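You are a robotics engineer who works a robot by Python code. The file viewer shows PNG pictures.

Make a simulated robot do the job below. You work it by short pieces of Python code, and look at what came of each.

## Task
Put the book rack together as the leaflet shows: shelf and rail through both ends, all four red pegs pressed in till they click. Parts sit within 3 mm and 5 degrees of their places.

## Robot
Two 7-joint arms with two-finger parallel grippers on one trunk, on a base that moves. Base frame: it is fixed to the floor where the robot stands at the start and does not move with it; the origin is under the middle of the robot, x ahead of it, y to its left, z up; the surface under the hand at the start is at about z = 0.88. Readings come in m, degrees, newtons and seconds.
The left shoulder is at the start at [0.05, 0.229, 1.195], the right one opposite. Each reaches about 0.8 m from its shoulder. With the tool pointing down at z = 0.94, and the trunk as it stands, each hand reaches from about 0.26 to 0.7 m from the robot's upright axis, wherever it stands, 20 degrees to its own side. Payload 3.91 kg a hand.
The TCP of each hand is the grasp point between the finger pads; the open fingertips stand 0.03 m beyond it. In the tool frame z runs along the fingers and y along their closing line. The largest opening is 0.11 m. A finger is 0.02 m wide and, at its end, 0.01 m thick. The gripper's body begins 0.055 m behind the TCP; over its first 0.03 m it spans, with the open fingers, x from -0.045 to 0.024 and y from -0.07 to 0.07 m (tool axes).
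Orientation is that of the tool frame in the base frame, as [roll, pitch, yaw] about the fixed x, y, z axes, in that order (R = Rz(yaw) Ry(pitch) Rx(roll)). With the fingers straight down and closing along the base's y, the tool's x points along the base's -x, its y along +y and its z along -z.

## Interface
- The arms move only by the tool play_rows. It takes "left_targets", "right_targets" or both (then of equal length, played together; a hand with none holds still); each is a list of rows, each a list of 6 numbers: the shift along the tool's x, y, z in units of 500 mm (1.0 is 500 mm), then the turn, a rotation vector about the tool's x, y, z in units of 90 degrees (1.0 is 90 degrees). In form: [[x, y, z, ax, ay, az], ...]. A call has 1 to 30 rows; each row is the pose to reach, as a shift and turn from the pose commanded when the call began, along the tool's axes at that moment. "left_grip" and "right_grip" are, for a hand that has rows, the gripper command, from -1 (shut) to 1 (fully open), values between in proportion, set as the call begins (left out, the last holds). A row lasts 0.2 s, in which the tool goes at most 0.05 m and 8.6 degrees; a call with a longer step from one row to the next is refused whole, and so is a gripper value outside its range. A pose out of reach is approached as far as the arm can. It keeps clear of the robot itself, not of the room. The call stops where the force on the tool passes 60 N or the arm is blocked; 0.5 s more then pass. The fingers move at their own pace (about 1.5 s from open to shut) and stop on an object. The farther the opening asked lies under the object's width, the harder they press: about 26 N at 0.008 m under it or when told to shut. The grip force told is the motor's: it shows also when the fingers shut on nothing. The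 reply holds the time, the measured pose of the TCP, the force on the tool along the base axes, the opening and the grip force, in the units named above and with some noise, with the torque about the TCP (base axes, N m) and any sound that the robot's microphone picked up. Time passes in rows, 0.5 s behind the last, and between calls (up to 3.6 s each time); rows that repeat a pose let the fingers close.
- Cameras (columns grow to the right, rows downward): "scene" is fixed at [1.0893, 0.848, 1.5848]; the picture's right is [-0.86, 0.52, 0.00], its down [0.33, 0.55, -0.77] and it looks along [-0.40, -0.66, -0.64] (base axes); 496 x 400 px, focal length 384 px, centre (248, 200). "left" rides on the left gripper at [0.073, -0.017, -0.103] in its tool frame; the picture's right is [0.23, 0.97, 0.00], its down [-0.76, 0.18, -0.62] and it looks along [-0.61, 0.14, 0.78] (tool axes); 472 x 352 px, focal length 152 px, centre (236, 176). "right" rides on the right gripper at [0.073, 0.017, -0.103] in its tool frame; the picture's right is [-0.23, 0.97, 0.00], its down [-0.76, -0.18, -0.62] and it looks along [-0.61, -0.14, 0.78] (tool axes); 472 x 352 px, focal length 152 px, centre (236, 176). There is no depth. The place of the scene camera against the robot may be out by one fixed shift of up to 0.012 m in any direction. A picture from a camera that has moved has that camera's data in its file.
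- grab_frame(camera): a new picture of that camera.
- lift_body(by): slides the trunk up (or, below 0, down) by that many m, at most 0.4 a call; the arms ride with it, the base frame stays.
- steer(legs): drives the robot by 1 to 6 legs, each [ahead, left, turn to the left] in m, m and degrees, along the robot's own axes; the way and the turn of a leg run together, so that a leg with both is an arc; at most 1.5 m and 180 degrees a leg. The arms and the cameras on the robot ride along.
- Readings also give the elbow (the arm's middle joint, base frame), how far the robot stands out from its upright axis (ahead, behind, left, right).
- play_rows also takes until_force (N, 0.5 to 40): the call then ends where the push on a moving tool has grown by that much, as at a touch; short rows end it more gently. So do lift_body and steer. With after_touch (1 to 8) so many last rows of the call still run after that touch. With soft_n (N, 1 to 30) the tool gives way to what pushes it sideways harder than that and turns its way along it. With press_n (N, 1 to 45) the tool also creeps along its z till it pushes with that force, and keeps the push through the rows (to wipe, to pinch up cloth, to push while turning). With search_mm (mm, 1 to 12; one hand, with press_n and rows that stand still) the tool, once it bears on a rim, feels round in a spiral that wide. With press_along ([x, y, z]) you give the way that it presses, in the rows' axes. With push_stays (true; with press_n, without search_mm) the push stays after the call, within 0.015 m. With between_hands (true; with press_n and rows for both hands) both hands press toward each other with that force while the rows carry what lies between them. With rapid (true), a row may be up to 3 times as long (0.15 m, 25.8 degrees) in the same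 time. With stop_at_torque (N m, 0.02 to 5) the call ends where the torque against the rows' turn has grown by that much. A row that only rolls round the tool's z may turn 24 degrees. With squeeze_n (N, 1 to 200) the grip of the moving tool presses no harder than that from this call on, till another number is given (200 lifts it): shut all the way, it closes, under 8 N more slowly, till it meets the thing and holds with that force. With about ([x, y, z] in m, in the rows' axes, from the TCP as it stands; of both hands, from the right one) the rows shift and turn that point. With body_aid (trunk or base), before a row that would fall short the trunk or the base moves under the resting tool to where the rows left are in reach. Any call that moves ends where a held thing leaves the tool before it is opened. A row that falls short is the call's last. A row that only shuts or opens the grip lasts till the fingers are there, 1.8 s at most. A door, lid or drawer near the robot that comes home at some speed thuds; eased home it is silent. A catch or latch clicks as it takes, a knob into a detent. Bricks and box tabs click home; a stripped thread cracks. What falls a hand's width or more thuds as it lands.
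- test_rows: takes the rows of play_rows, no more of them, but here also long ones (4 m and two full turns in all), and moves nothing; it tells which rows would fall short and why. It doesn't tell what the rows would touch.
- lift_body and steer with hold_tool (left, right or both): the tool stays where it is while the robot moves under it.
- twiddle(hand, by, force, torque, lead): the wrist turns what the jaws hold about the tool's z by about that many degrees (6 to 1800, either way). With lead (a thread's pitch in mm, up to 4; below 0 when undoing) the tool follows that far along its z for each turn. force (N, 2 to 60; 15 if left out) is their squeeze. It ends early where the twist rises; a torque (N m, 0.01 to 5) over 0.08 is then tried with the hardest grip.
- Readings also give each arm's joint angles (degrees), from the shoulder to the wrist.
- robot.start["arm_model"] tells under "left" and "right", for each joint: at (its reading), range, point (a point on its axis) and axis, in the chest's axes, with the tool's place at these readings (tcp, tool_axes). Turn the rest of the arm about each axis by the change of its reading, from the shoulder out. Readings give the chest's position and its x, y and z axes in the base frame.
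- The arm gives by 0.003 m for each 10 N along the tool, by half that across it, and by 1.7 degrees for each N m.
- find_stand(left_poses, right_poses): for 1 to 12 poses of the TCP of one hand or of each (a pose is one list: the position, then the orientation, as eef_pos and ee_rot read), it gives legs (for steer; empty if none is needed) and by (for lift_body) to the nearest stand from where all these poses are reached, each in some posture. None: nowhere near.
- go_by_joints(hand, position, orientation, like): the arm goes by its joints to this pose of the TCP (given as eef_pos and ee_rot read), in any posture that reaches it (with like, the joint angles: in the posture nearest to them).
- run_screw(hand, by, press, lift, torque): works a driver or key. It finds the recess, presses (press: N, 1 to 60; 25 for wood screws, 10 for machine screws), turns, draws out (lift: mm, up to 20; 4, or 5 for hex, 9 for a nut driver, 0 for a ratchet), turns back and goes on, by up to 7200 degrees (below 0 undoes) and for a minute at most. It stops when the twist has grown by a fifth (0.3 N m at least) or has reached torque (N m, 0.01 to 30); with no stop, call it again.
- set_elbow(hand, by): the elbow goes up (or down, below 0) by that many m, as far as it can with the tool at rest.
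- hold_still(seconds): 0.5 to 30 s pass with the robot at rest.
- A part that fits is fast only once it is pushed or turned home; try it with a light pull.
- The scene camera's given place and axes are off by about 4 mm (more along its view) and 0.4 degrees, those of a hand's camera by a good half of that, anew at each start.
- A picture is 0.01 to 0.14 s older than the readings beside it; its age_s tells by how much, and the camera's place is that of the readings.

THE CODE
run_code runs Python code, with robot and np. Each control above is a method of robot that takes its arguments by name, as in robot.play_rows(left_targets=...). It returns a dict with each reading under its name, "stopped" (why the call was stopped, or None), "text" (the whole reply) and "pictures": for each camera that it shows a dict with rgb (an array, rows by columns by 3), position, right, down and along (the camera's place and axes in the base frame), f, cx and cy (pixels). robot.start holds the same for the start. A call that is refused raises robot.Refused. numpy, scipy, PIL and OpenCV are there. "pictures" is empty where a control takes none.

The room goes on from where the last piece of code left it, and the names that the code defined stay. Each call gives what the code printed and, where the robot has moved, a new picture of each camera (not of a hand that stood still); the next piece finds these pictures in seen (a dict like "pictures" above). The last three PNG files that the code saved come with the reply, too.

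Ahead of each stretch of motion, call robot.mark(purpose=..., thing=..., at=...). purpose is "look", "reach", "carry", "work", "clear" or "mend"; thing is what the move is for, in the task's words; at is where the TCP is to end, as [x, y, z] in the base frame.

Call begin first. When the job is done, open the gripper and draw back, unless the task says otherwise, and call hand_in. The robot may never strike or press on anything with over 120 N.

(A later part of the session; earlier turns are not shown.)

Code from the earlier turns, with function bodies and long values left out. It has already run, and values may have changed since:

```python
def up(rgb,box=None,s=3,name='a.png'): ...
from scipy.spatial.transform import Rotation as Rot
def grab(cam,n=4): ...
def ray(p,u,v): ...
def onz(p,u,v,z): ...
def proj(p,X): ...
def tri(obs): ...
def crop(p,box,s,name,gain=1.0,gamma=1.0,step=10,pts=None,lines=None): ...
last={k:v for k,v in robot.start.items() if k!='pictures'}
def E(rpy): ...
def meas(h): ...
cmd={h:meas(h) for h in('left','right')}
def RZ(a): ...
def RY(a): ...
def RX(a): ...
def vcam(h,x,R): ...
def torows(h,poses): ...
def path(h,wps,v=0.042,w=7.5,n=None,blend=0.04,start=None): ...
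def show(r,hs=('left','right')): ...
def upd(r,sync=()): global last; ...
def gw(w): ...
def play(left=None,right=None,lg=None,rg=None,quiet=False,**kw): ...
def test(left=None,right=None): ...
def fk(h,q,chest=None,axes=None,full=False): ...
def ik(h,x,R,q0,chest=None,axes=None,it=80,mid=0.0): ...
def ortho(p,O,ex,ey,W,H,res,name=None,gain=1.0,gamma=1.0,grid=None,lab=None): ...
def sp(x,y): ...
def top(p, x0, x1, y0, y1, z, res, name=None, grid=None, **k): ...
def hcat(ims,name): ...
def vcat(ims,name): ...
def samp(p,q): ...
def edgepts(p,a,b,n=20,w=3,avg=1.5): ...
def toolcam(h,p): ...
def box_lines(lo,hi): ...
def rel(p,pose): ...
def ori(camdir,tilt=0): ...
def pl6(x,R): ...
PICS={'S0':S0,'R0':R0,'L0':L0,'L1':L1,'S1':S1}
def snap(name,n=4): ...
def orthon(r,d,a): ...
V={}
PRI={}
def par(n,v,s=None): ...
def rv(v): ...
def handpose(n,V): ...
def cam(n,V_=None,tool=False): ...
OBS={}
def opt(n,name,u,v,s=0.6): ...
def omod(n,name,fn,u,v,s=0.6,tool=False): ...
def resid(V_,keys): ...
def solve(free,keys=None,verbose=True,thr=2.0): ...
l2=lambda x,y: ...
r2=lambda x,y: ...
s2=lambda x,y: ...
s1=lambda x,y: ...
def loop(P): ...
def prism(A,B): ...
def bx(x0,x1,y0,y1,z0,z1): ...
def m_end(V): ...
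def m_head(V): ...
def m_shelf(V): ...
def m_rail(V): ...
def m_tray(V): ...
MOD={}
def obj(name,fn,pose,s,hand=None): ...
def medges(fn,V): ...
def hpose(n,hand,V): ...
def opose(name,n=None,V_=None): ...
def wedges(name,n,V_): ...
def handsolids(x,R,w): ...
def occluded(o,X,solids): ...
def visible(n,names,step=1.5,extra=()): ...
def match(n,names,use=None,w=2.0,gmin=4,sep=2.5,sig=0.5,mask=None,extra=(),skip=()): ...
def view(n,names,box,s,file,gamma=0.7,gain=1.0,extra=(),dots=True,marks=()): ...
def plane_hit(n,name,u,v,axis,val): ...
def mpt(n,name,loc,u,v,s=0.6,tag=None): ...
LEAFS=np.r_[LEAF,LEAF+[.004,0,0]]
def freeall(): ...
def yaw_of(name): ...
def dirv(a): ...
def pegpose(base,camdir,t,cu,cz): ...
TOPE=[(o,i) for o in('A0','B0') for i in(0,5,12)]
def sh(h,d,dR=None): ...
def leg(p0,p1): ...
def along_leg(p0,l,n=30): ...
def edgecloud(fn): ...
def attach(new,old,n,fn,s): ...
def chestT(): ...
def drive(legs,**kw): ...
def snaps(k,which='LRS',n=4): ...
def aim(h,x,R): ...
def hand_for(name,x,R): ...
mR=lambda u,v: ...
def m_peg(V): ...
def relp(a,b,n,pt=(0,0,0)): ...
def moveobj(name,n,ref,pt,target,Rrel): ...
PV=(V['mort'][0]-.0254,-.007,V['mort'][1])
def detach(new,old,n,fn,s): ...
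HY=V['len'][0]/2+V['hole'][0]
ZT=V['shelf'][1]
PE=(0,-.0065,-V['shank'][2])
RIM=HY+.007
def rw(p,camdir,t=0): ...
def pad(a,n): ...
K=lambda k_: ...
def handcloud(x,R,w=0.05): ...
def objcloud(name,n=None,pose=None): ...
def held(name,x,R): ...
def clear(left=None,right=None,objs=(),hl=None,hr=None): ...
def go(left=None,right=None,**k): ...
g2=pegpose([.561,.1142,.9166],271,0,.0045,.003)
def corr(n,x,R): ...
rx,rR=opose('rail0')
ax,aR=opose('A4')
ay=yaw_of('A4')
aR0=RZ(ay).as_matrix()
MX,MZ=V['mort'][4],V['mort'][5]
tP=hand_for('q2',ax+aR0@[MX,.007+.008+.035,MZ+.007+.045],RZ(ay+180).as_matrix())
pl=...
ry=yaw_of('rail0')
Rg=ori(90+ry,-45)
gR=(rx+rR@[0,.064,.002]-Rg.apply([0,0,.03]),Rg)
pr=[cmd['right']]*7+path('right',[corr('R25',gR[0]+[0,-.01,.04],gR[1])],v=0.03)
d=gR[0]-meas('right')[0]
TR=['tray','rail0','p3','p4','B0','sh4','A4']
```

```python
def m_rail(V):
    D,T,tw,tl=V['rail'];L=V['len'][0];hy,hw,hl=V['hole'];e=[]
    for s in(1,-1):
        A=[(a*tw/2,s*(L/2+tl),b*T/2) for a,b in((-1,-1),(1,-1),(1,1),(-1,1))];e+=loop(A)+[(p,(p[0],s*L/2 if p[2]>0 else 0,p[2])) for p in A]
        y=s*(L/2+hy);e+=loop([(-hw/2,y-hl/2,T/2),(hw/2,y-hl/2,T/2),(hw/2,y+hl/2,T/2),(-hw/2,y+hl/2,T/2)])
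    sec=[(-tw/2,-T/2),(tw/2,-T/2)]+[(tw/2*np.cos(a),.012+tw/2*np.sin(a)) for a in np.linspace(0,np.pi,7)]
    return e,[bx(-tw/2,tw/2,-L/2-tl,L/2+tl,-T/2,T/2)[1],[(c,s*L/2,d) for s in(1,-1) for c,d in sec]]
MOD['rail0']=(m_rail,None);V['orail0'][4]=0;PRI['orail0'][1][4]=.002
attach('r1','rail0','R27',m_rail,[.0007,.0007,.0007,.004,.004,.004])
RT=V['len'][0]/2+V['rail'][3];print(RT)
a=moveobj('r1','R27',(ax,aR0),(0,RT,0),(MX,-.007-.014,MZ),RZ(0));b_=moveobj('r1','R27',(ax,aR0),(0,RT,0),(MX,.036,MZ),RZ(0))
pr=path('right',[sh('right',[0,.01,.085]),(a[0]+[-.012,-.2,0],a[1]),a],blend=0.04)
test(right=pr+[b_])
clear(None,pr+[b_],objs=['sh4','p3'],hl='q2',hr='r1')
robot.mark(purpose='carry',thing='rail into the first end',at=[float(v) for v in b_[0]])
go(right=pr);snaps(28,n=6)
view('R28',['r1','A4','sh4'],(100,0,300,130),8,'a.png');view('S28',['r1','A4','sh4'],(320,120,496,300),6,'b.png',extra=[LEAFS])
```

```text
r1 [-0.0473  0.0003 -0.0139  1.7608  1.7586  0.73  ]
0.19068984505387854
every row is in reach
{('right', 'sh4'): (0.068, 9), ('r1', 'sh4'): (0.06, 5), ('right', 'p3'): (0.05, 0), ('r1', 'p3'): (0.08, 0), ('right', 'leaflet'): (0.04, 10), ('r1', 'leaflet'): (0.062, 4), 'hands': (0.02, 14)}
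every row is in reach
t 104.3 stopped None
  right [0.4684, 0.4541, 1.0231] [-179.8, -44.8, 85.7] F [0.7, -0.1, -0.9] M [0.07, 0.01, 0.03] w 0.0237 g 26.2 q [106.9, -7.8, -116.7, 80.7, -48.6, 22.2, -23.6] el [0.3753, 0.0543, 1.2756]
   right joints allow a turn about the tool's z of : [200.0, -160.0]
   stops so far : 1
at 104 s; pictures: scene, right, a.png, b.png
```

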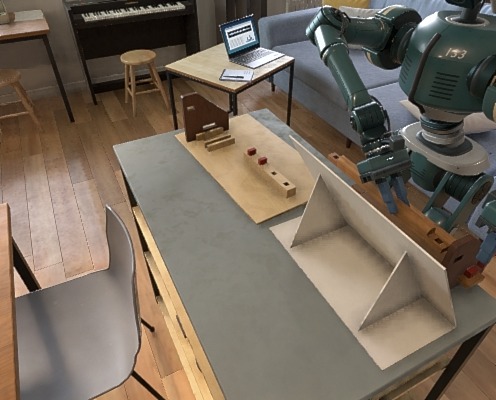

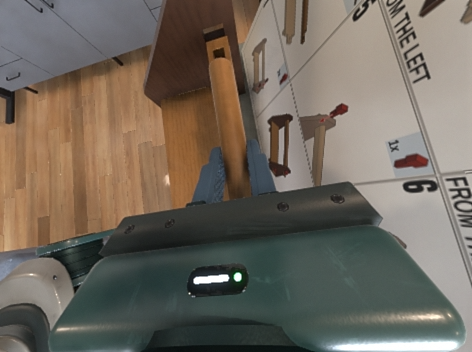

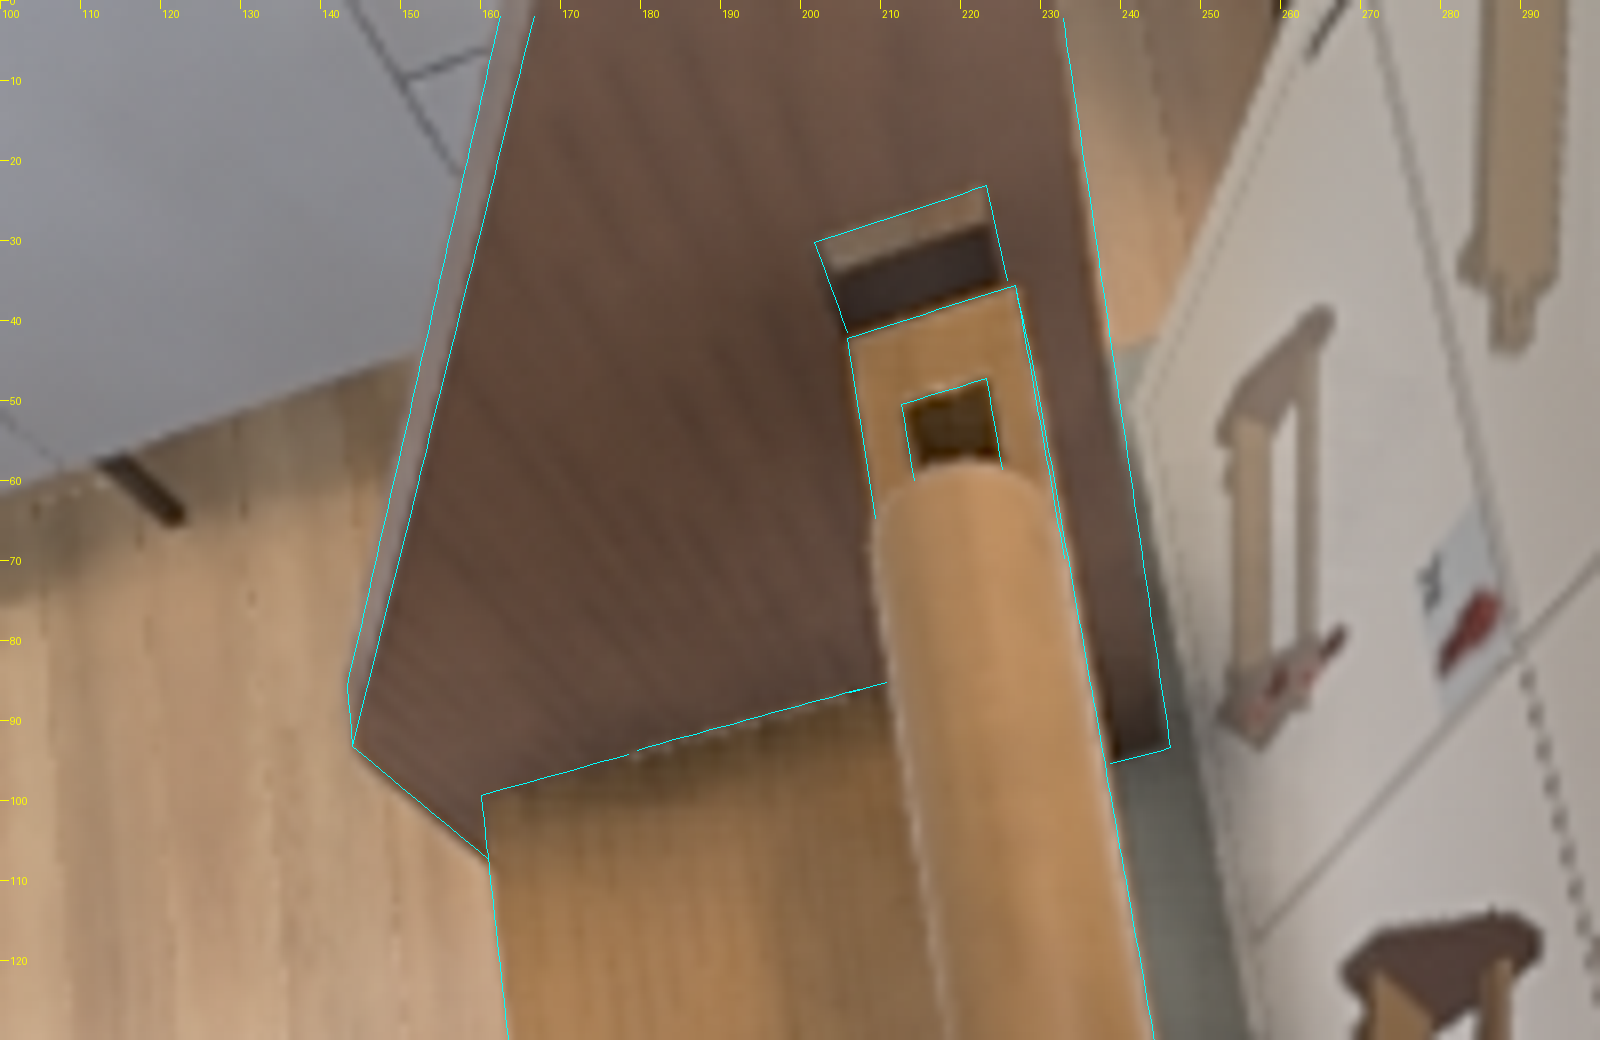

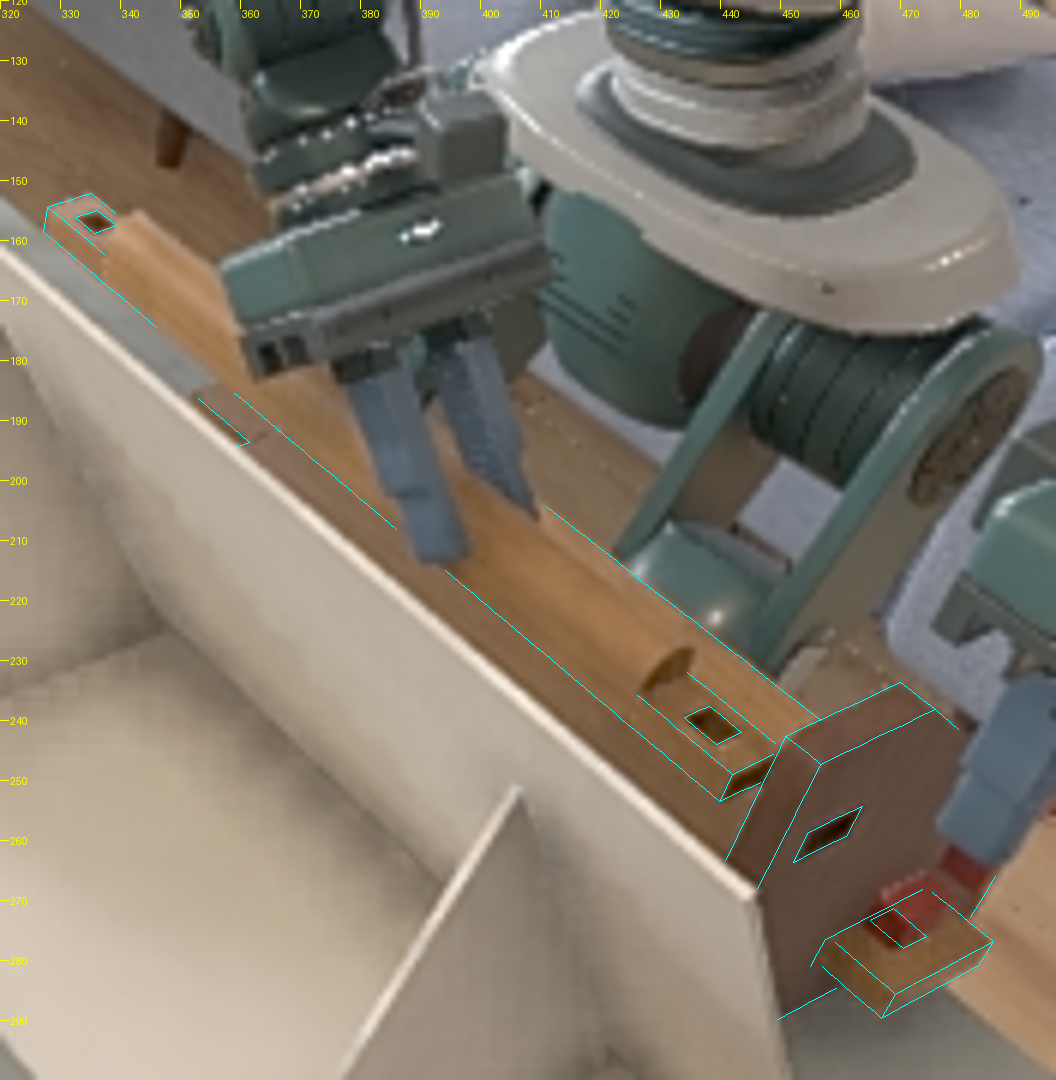

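```python
V['dL28'][:]=V['dL26']
nopeg=lambda u,v:not(462<u<485 and 262<v<281)
for w in(2,1.5):
    match('R28',['r1','A4','sh4'],w=w,gmin=2.5,sep=1.5);match('S28',['r1','A4','sh4'],w=min(w,1.5),extra=[LEAFS],gmin=3,sep=2,mask=nopeg,skip=[('A4',12)])
    ks=[k for k in OBS if k[1] in('r1','A4','sh4') or k[0] in('R21','R22','L22','L26','R26','R27')]
    SD=solve(['dR28','or1','oA4','osh4','dL22','dR21','dR22','dL26'],ks,verbose=w<2)
for n in SD:print(n,V[n],SD[n].round(4))
print(relp('r1','A4','R28',(0,RT,0)),MX,MZ)
RC=(-.012,RT,-.007);MC=np.array([MX-.0125,-.007,MZ-.0075])
a=moveobj('r1','R28','A4',RC,MC+[.0012,-.002,.0012],RZ(-4)*RX(5))
pr=path('right',[a],n=4);clear(None,pr,objs=['sh4'],hr='r1')
robot.mark(purpose='work',thing='rail into the first end',at=[.472,.509,1.022])
go(right=pr);snaps(29,'RS',n=6)
def fitrail(k,objs=('A4','sh4'),free=()):
    for w in(2.5,1.5):
        match(f'R{k}',['r1',*objs],w=w,gmin=2.5,sep=1.5);match(f'S{k}',['r1',*objs],w=min(w,1.5),extra=[LEAFS],gmin=3,sep=2,mask=nopeg,skip=[(objs[0],12)])
        solve([f'dR{k}',*free],K(k),verbose=w<2)
    p,a=relp('r1',objs[0],f'R{k}',RC);print(V[f'dR{k}'],p-MC,a)
fitrail(29)
view('R29',['r1','A4','sh4'],(180,10,260,80),14,'a.png')
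```

```text
rms 0.37 2836
  big ('S21', 'A4', 12) [-1.5 -1.5]
  big ('R27', 'p3', 3) [0.9 0.9 0.7 0.8 0.7]
dR28 [ 0.0001  0.0006 -0.      0.0008  0.0021 -0.004 ] [0.0003 0.0004 0.0003 0.0016 0.0018 0.0019]
or1 [-0.0474  0.0006 -0.0141  1.7614  1.7582  0.7303] [0.0003 0.0003 0.0004 0.0021 0.0031 0.0037]
oA4 [ 0.4234  0.6279  0.8795 -0.0006  0.0008 -0.0727] [0.0003 0.0002 0.0002 0.0016 0.0015 0.0018]
osh4 [ 0.4044  0.472   0.8805 -0.001   0.0003 -0.0731] [0.0002 0.0002 0.0002 0.0009 0.001  0.0011]
dL22 [-0.0002  0.0005 -0.0001  0.0012  0.      0.    ] [0.0004 0.0003 0.0005 0.0017 0.0016 0.0016]
dR21 [-0.      0.0013 -0.     -0.0004  0.0008 -0.0007] [0.0004 0.0002 0.0005 0.0009 0.0017 0.0009]
dR22 [-0.0003  0.001   0.0008  0.0017  0.0003  0.0018] [0.0005 0.0006 0.0005 0.002  0.0015 0.0016]
dL26 [-0.0002  0.0002  0.0001  0.0002  0.0008  0.0013] [0.0004 0.0004 0.0004 0.0016 0.0017 0.0018]
(array([ 0.0581, -0.0224,  0.1195]), array([-0.16,  0.22, -0.12])) 0.05518899607540486 0.11911835593476316
{('right', 'sh4'): (0.056, 3), ('r1', 'sh4'): (0.037, 3), ('right', 'leaflet'): (0.042, 0), ('r1', 'leaflet'): (0.071, 0), 'hands': (0.069, 3)}
every row is in reach
t 105.7 stopped None
  right [0.4555, 0.4662, 1.0079] [180.0, -50.2, 82.2] F [-0.4, -1.1, -1.8] M [0.04, -0.03, 0.0] w 0.0237 g 26.2 q [109.0, -10.6, -122.6, 85.1, -49.5, 8.1, -16.5] el [0.3699, 0.0699, 1.285]
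   right joints allow a turn about the tool's z of : [250.0, -170.0]
   stops so far : 1
rms 0.36 604
[-0.0001  0.0002  0.0009  0.0016  0.0014 -0.002 ] [-0.0012 -0.002   0.0008] [ 5.28  0.04 -3.64]
at 106 s; pictures: scene, right, a.png
```

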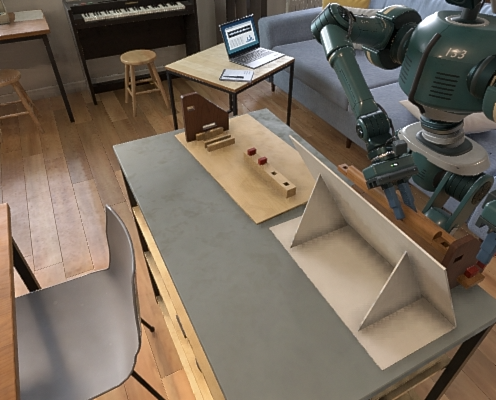

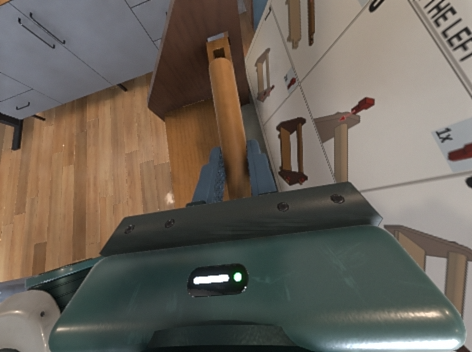

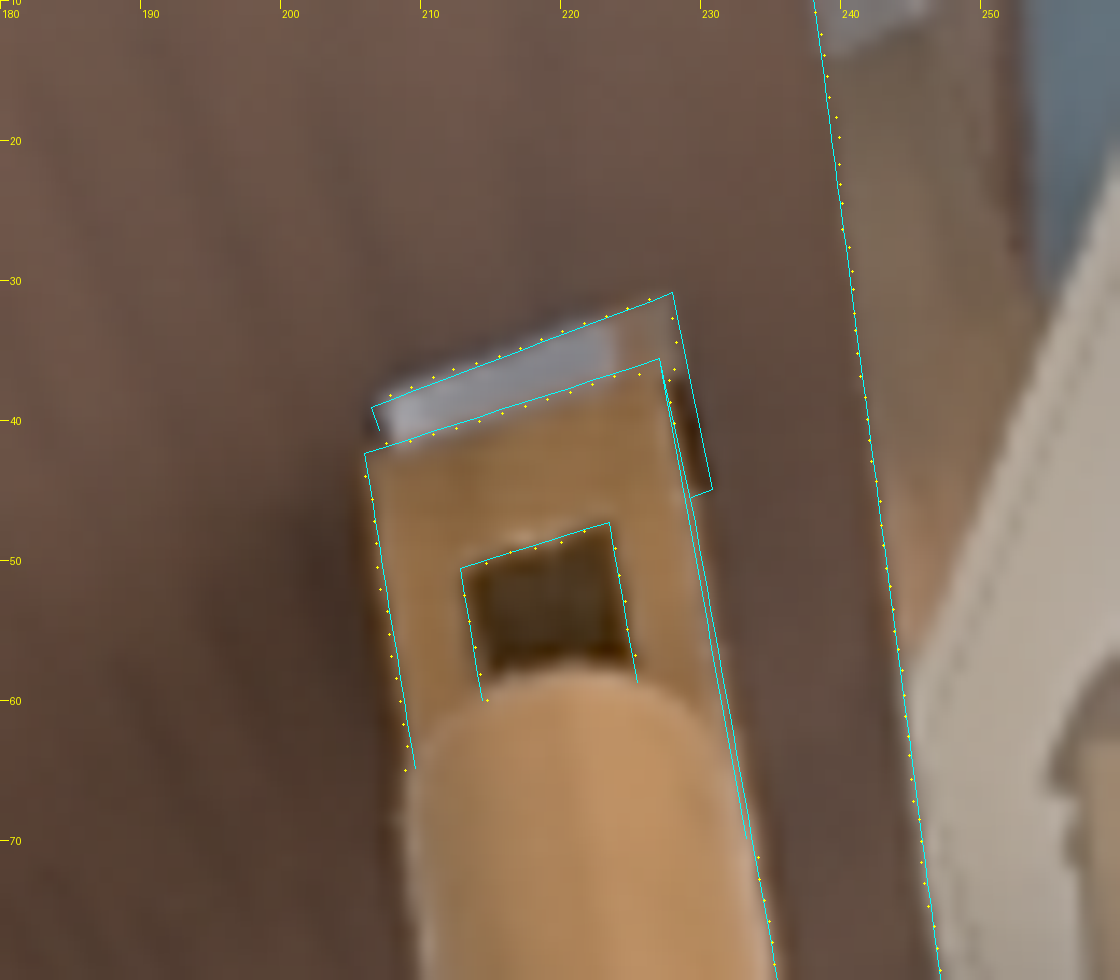

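```python
a=moveobj('r1','R29','A4',RC,MC+[.0010,-.0008,.0011],RZ(-3.6)*RX(5.2))
play(right=path('right',[a],n=3));snaps(30,'RS',n=5);fitrail(30)
view('R30',['r1','A4','sh4'],(180,10,260,80),10,'a.png')
```

```text
t 106.8 stopped None
  right [0.4574, 0.4673, 1.0096] [180.0, -50.2, 82.2] F [0.7, -0.6, -2.1] M [0.09, -0.03, -0.03] w 0.0237 g 26.4 q [108.5, -10.5, -122.0, 84.3, -49.6, 9.0, -16.9] el [0.3702, 0.0705, 1.2767]
   right joints allow a turn about the tool's z of : [250.0, -170.0]
   stops so far : 1
rms 0.36 573
  big ('S30', 'r1', 18) [ 0.4 -1.3]
[ 0.0001  0.0005  0.0002  0.0008  0.0012 -0.0031] [ 0.001  -0.0004  0.0017] [ 5.24  0.03 -3.71]
at 107 s; pictures: scene, a.png
```

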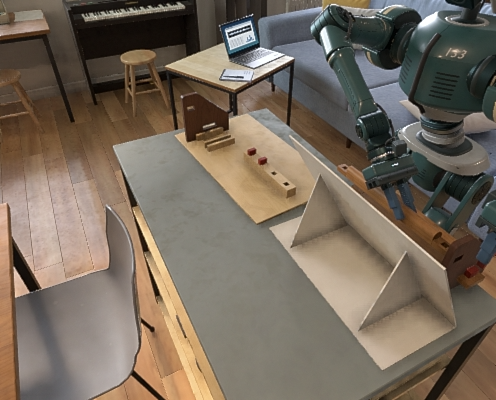

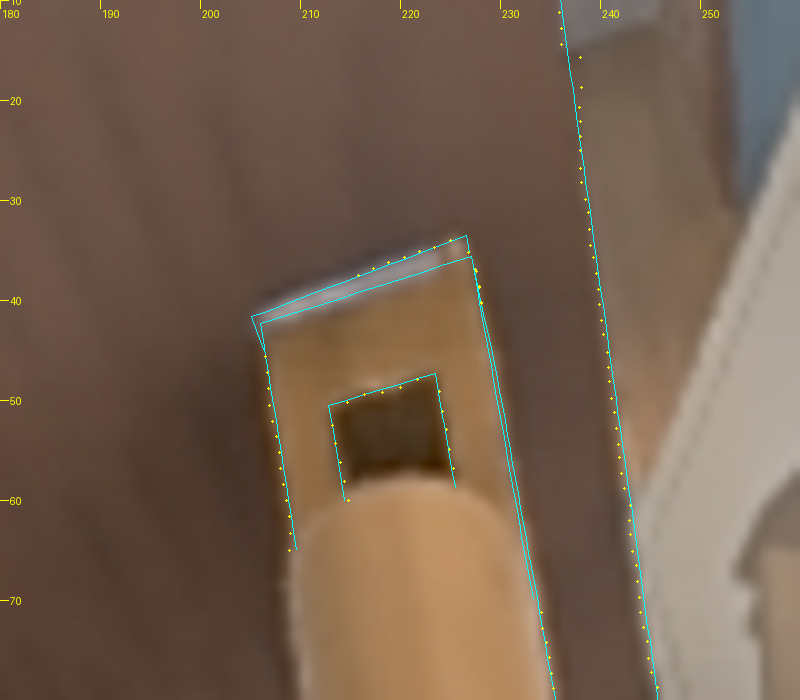

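```python
wp=[(.0010,.0006,.0013,1),(.0007,.0012,.0008,1),(.0003,.0017,.0003,1),(-.0001,.0022,-.0002,.95),(-.0002,.003,-.0002,.8),(0,.004,0,.6),(.0002,.0055,.0002,.35),(.0004,.007,.0004,.12),(.0005,.009,.0005,0),(.0005,.011,.0005,0)]
ps=[moveobj('r1','R30','A4',RC,MC+[x,y,z],RZ(-3.7*k)*RX(5.2*k)) for x,y,z,k in wp]
play(right=ps+[ps[-1]]*2,until_force=6);snaps(31,'RSL',n=4)
print(relp('r1','A4','R31',RC)[0]-MC)
view('R31',['r1','A4','sh4'],(130,10,270,120),8,'a.png');view('S31',['r1','A4','sh4'],(400,200,496,300),9,'b.png',extra=[LEAFS])
```

```text
t 109.3 stopped None
  right [0.4683, 0.4813, 1.0228] [179.6, -44.8, 86.1] F [-0.1, -0.5, -1.8] M [0.06, 0.06, 0.1] w 0.0237 g 25.8 q [105.8, -12.5, -116.0, 75.3, -48.7, 23.5, -22.9] el [0.3728, 0.0824, 1.2717]
   left_mean force : [0.22, -0.63, 0.29]
   right_mean force : [-1.18, -0.1, -1.83]
   right joints allow a turn about the tool's z of : [150.0, -160.0]
   stops so far : 1
[0.001  0.0111 0.0005]
at 109 s; pictures: scene, right, a.png, b.png
```

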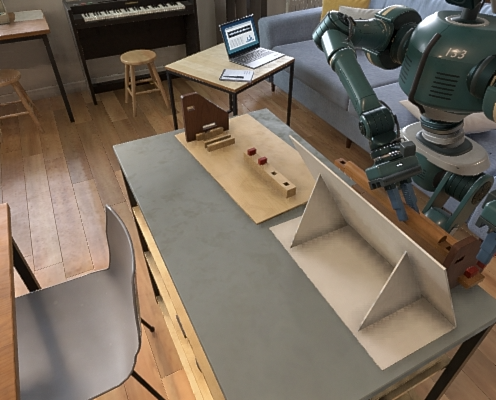

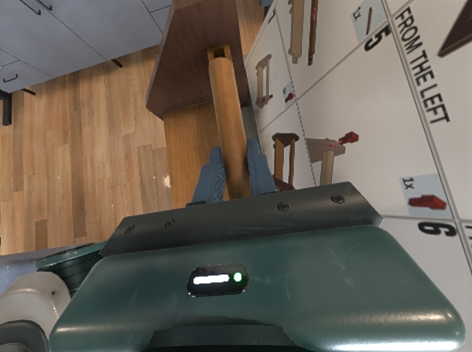

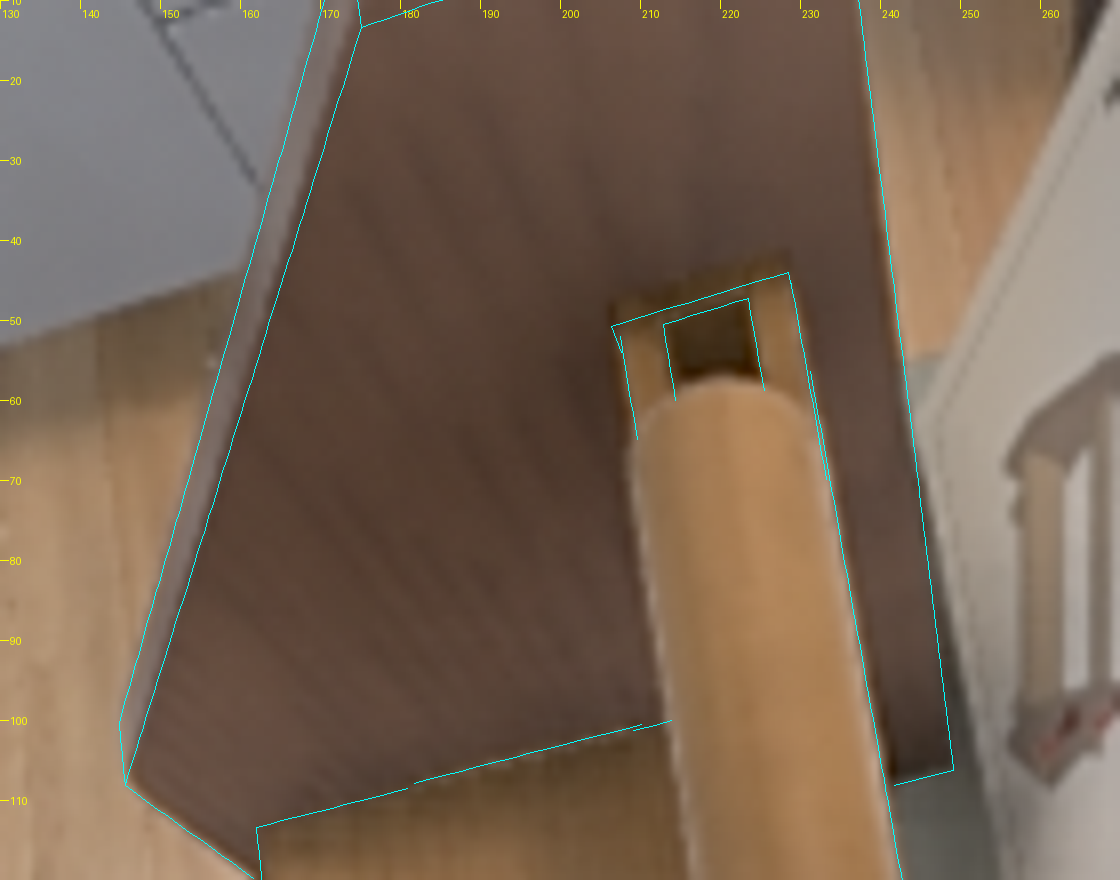

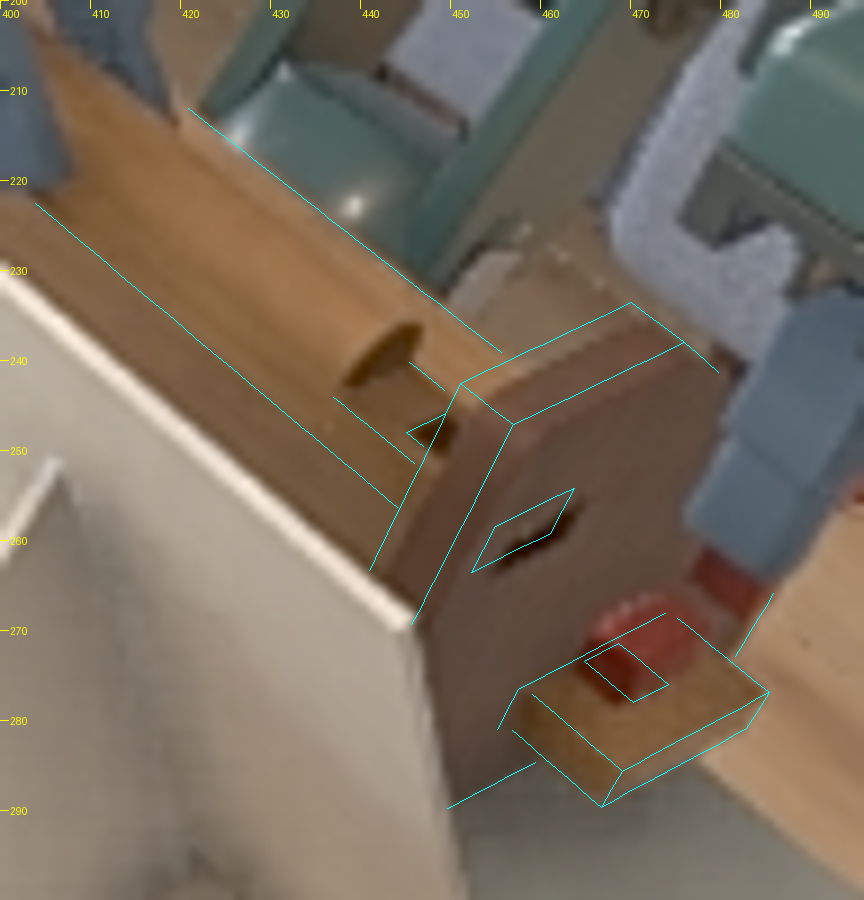

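```python
ps=path('right',[sh('right',aR0@[-.0004,.035,0])],n=8)
play(right=ps+[ps[-1]]*2,until_force=6);snaps(32,'RSL',n=5)
obj('A5',m_end,V['oA4'].copy(),[.003,.005,.001,.06,.003,.02]);obj('sh5',m_shelf,V['osh4'].copy(),[.003,.005,.0005,.001,.001,.02])
V['oA5'][3]=-.035
V['dL32'][:]=V['dL26']
view('R32',['r1','A5','sh5'],(130,10,270,150),7,'a.png');view('S32',['r1','A5','sh5'],(400,200,496,300),9,'b.png',extra=[LEAFS]);view('L32',['r1','A5','sh5','q2'],(130,90,280,210),8,'c.png')
```

```text
t 111.7 stopped None
  right [0.4708, 0.5145, 1.0231] [179.5, -44.7, 85.9] F [0.7, -0.9, -1.7] M [0.09, -0.01, -0.02] w 0.0237 g 26.2 q [103.6, -18.6, -114.8, 66.6, -48.3, 26.3, -23.3] el [0.3643, 0.113, 1.2557]
   left_mean force : [-0.06, 0.11, -0.37]
   right_mean force : [-0.29, -1.34, -1.56]
   right joints allow a turn about the tool's z of : [210.0, -160.0]
   stops so far : 1
at 112 s; pictures: scene, right, a.png, b.png, c.png
```

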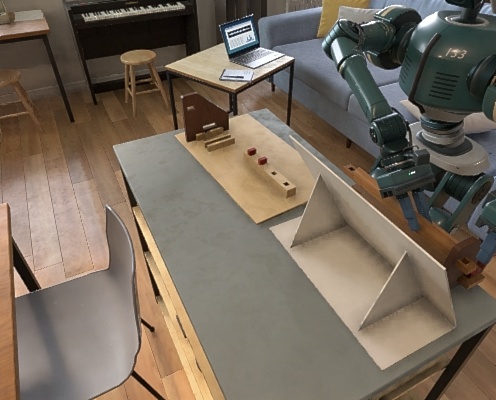

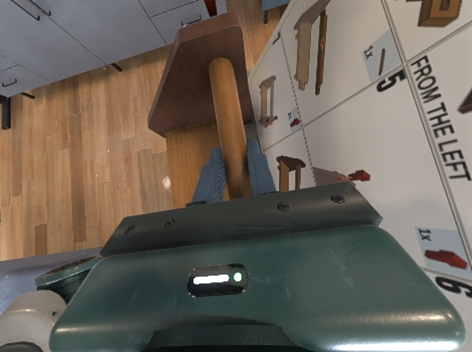

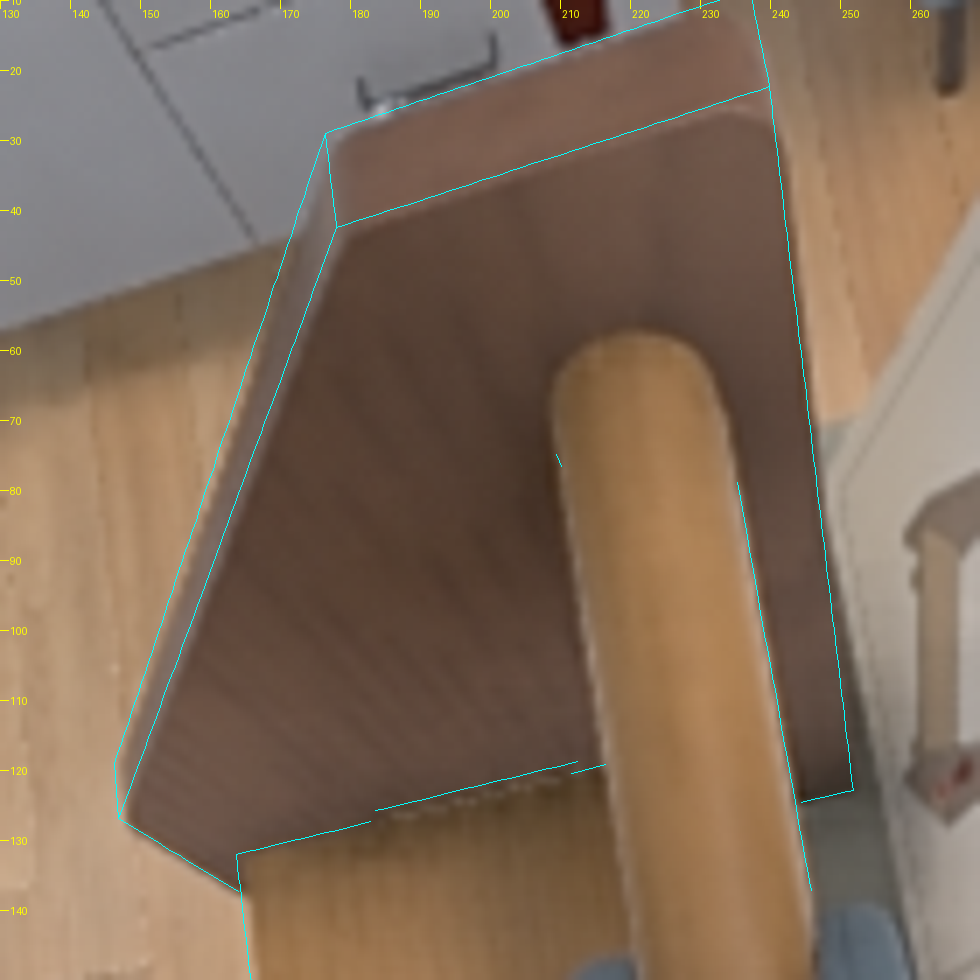

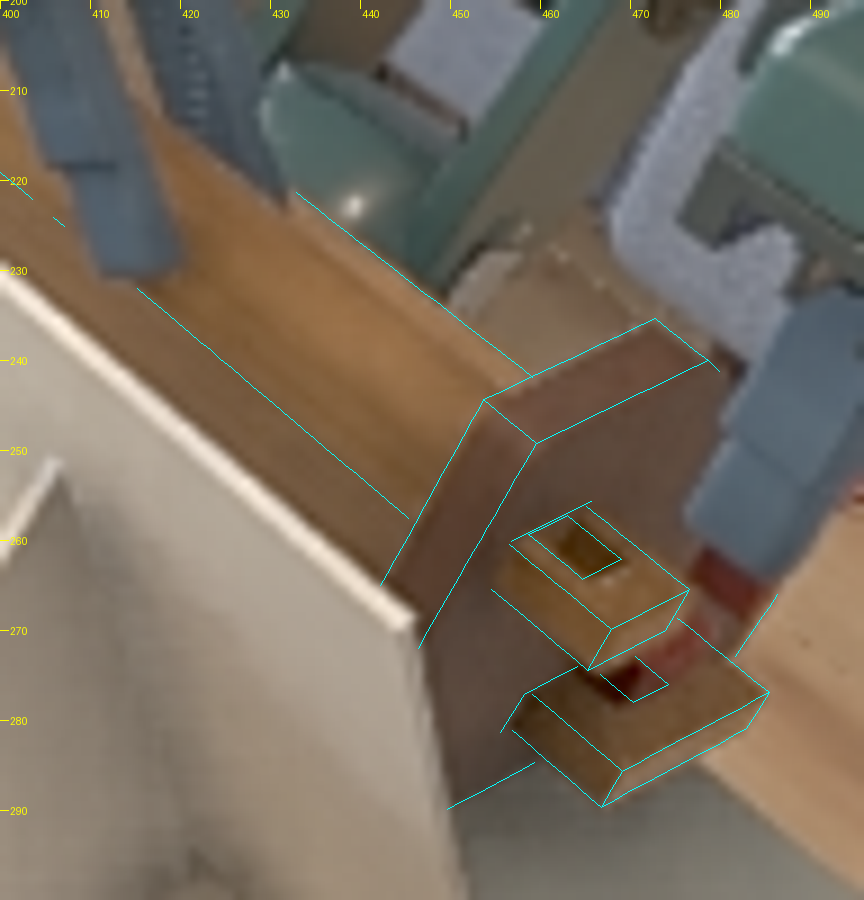

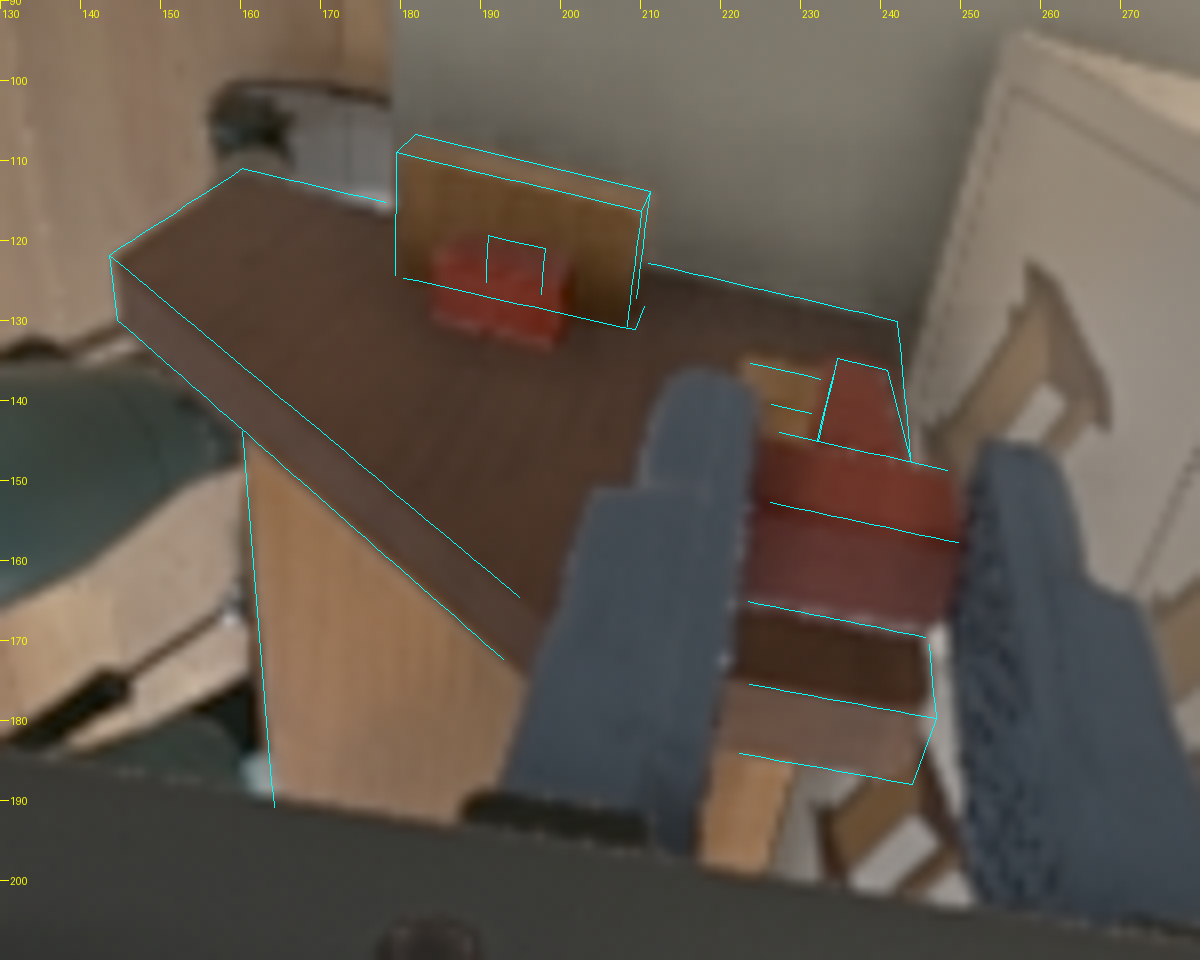

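```python
def seatpeg(name,ref,y,z,n):
    x,R=opose(ref,n);obj(name,m_peg,np.r_[x+R@[0,y,z],Rot.from_matrix(R).as_rotvec()],[.001,.001,.001,.02,.02,.02])
seatpeg('k1','sh5',HY,ZT,'R32')
for w in(2,1.5):
    for n in('L26','L32'):match(n,['q2'],w=1.5,gmin=2.5,sep=1.5)
    solve(['oq2'],[k for k in OBS if k[1]=='q2'],verbose=False)
print(V['oq2'])
def fitset(k,names,free,cams='LRS',ws=(2.5,1.5),use=None):
    use=use or [n for n in names if n[0] not in 'kq']
    for w in ws:
        for c in cams: match(f'{c}{k}',names,use=use,w=min(w,1.8) if c=='S' else w,gmin=2.5,sep=1.8,extra=[LEAFS],skip=[(n,12) for n in names if n[0] in 'AB'])
        SD=solve([f'd{c}{k}' for c in cams if c!='S']+list(free),K(k),verbose=w==ws[-1])
    for n in SD:print(' ',n,V[n])
fitset(32,['r1','A5','sh5','q2','k1'],['oA5','osh5'])
print('shoulder',relp('r1','A5','R32',(0,.1496,.012)),'hole',relp('r1','A5','R32',(0,HY,.007))[0],relp('A5','sh5',None,PV),relp('q2','r1','L32',(0,0,0)))
```

```text
[-0.0034  0.0009  0.0316 -2.2082  2.2094 -0.0091]
rms 0.45 904
  dL32 [ 0.      0.0005  0.0001  0.0023 -0.0002  0.0006]
  dR32 [-0.0006  0.0019 -0.0004  0.0025  0.0018  0.0017]
  oA5 [ 0.4235  0.6281  0.8794 -0.035  -0.0001 -0.0649]
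  osh5 [ 0.4044  0.4725  0.8805 -0.0007  0.0002 -0.0742]
shoulder (array([ 0.0555, -0.007 ,  0.1311]), array([ 1.8 , -0.15, -0.54])) hole [0.0558 0.0151 0.1268] (array([-0.0236,  0.1505,  0.0359]), array([-1.96, -0.08,  0.53])) (array([0.0044, 0.2015, 0.0532]), array([   0.72,   -0.92, -179.78]))
at 112 s; pictures: none, as the robot has not moved
```

```python
V['head'][:]=[.025,.0132,.0162];V['shank'][:]=[.0118,.013,.0264,.0076,.0128]
def tightpeg(name):
    PRI[name][0][1]=0;PRI[name][1][:]=[.0005,.0003,.0005,.012,.012,.012];V[name]=PRI[name][0].copy()
tightpeg('oq2')
for w in(2,1.5):
    for n in('L26','L32'):match(n,['q2'],w=1.5,gmin=2.5,sep=1.5,sig=.8)
    match('R32',['q2','A5'],use=['q2'],w=w+1,sig=1.2,sep=1.5)
    solve(['oq2'],[k for k in OBS if k[1]=='q2'],verbose=False)
print(V['oq2'])
RZT=V['rail'][1]/2+.0002
a=moveobj('q2','L32','r1',PE,(0,RIM-.0013,RZT+.003),RX(-9)*RZ(180))
pl=path('left',[a],n=5);clear(pl,None,objs=['A5'],hl='q2')
robot.mark(purpose='carry',thing="second red peg into the rail's left tenon",at=[.481,.648,1.04])
go(left=pl);snaps(33,n=5);V['dR33'][:]=V['dR32']
fitset(33,['r1','A5','sh5','q2','k1'],[])
print(relp('q2','r1','L33',PE),RIM,RZT)
view('L33',['r1','A5','sh5','q2','k1'],(190,100,280,190),11,'a.png',gain=1.4);hcat([view('S33',['r1','A5','sh5','q2','k1'],(436,225,496,295),12,'b.png'),view('R33',['r1','A5','sh5','q2','k1'],(170,0,260,70),10,'b.png')],'b.png')
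```

```text
[-0.0042  0.      0.033  -2.2236  2.2095  0.0017]
{('left', 'A5'): (0.006, 4), ('q2', 'A5'): (0.004, 4), ('right', 'A5'): (0.074, 0), ('right', 'leaflet'): (0.042, 0)}
every row is in reach
t 113.2 stopped None
  left [0.4818, 0.6559, 1.067] [179.9, 9.1, 86.4] F [-0.5, 0.0, 0.6] M [-0.01, 0.0, 0.01] w 0.0249 g 25.6 q [127.0, 77.5, -122.7, 95.2, -73.4, 90.4, 105.5] el [0.1924, 0.7652, 1.2349]
   left joints allow a turn about the tool's z of : [270.0, -60.0]
   stops so far : 1
rms 0.4 940
  big ('S33', 'r1', 6) [0.9 0.8 0.7]
  dL33 [-0.0003  0.0008 -0.      0.0011  0.0014  0.0003]
  dR33 [-0.0006  0.0017 -0.0003  0.0013  0.0022  0.0013]
(array([0.0002, 0.1773, 0.0094]), array([   9.2 ,   -0.46, -179.7 ])) 0.17851445507135938 0.006932023884345484
at 113 s; pictures: scene, left, a.png, b.png
```

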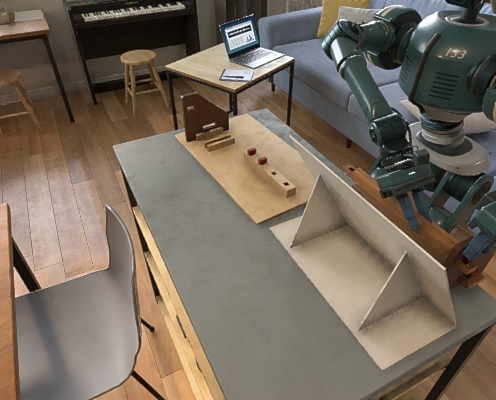

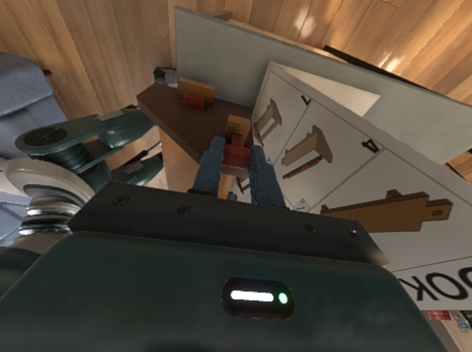

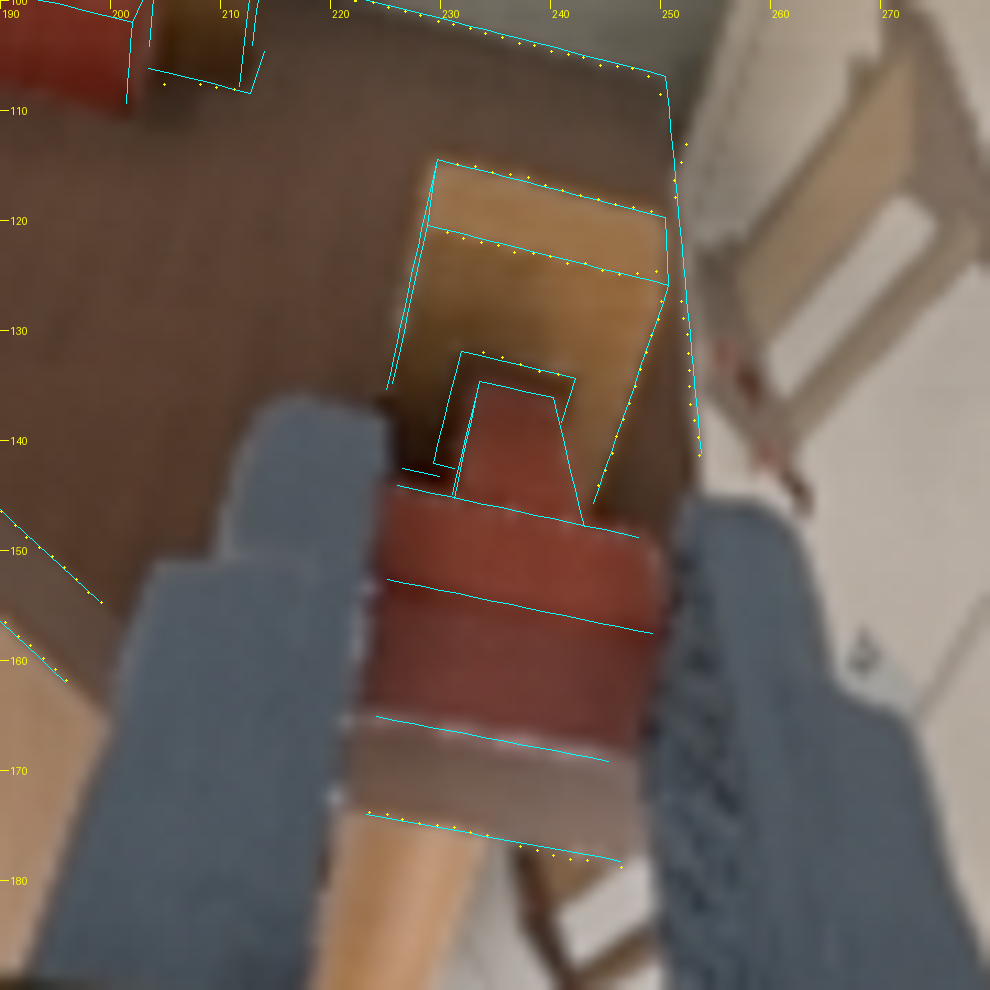

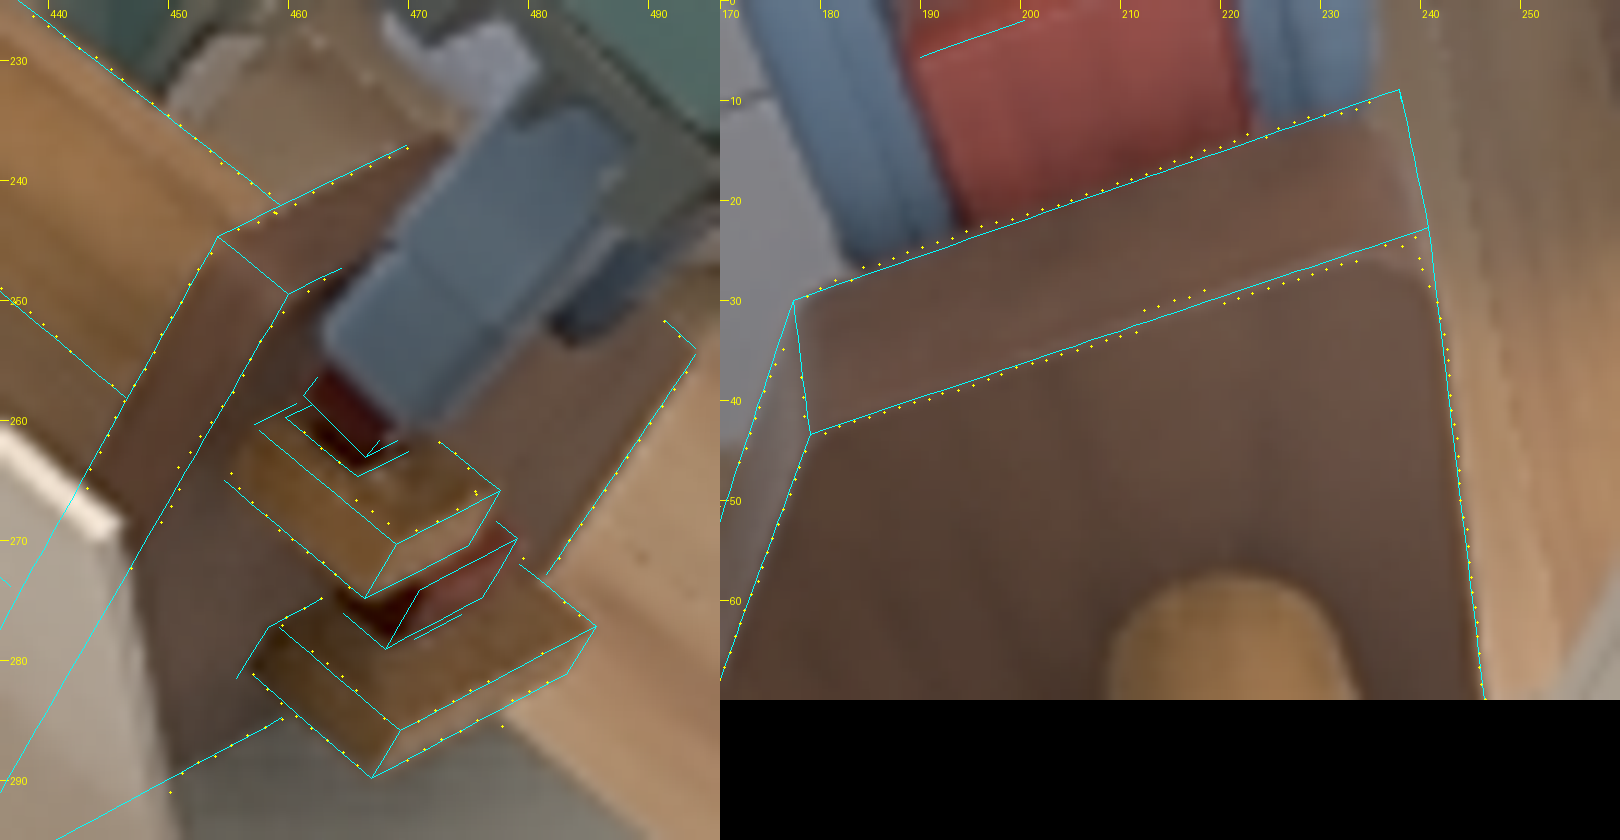

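```python
def pegin(q,n,ref,zt,s=1,flip=180,end=1.0):
    wp=[(-.0014,.001,9),(-.0014,-.0003,9),(-.0013,-.0014,9),(-.0007,-.0018,9),(-.0002,-.0021,8.3),(-.0002,-.003,6.8),(-.0002,-.0045,4.8),(-.0003,-.0065,2.8),(-.0004,-.009,.7+end),(-.0005,-.012,end),(-.0005,-.015,end)]
    return [moveobj(q,n,ref,PE,(0,s*(RIM+y),zt+z),RX(-a*s)*RZ(flip)) for y,z,a in wp]
ps=pegin('q2','L33','r1',RZT)
robot.mark(purpose='work',thing="second red peg into the rail's left tenon",at=[.481,.648,1.04])
play(left=ps+[ps[-1]],until_force=6);snaps(34,n=3);V['dR34'][:]=V['dR33']
fitset(34,['r1','A5','sh5','q2','k1'],[])
print(relp('q2','r1','L34',PE),last['right_wrist_force'])
view('L34',['r1','A5','sh5','q2','k1'],(190,100,280,190),8,'a.png',gain=1.4)
```

```text
t 115.7 stopped None
  left [0.4796, 0.6503, 1.0518] [179.0, 0.9, 86.0] F [2.2, 0.7, 2.9] M [0.0, -0.05, 0.01] w 0.0249 g 25.7 q [126.1, 76.8, -123.4, 101.4, -81.6, 89.1, 111.5] el [0.2003, 0.7627, 1.2368]
   left joints allow a turn about the tool's z of : [280.0, -60.0]
   stops so far : 1
rms 0.42 901
  big ('L34', 'A5', 1) [ 1.3 -0.2]
  dL34 [ 0.0001 -0.001   0.0007 -0.0009  0.0023  0.0015]
  dR34 [-0.0007  0.0019 -0.0005  0.002   0.0016  0.0009]
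(array([-0.0001,  0.1783, -0.0054]), array([  1.06,   0.37, 179.95])) [-0.3, -1.2, 0.0]
at 116 s; pictures: scene, left, a.png
```

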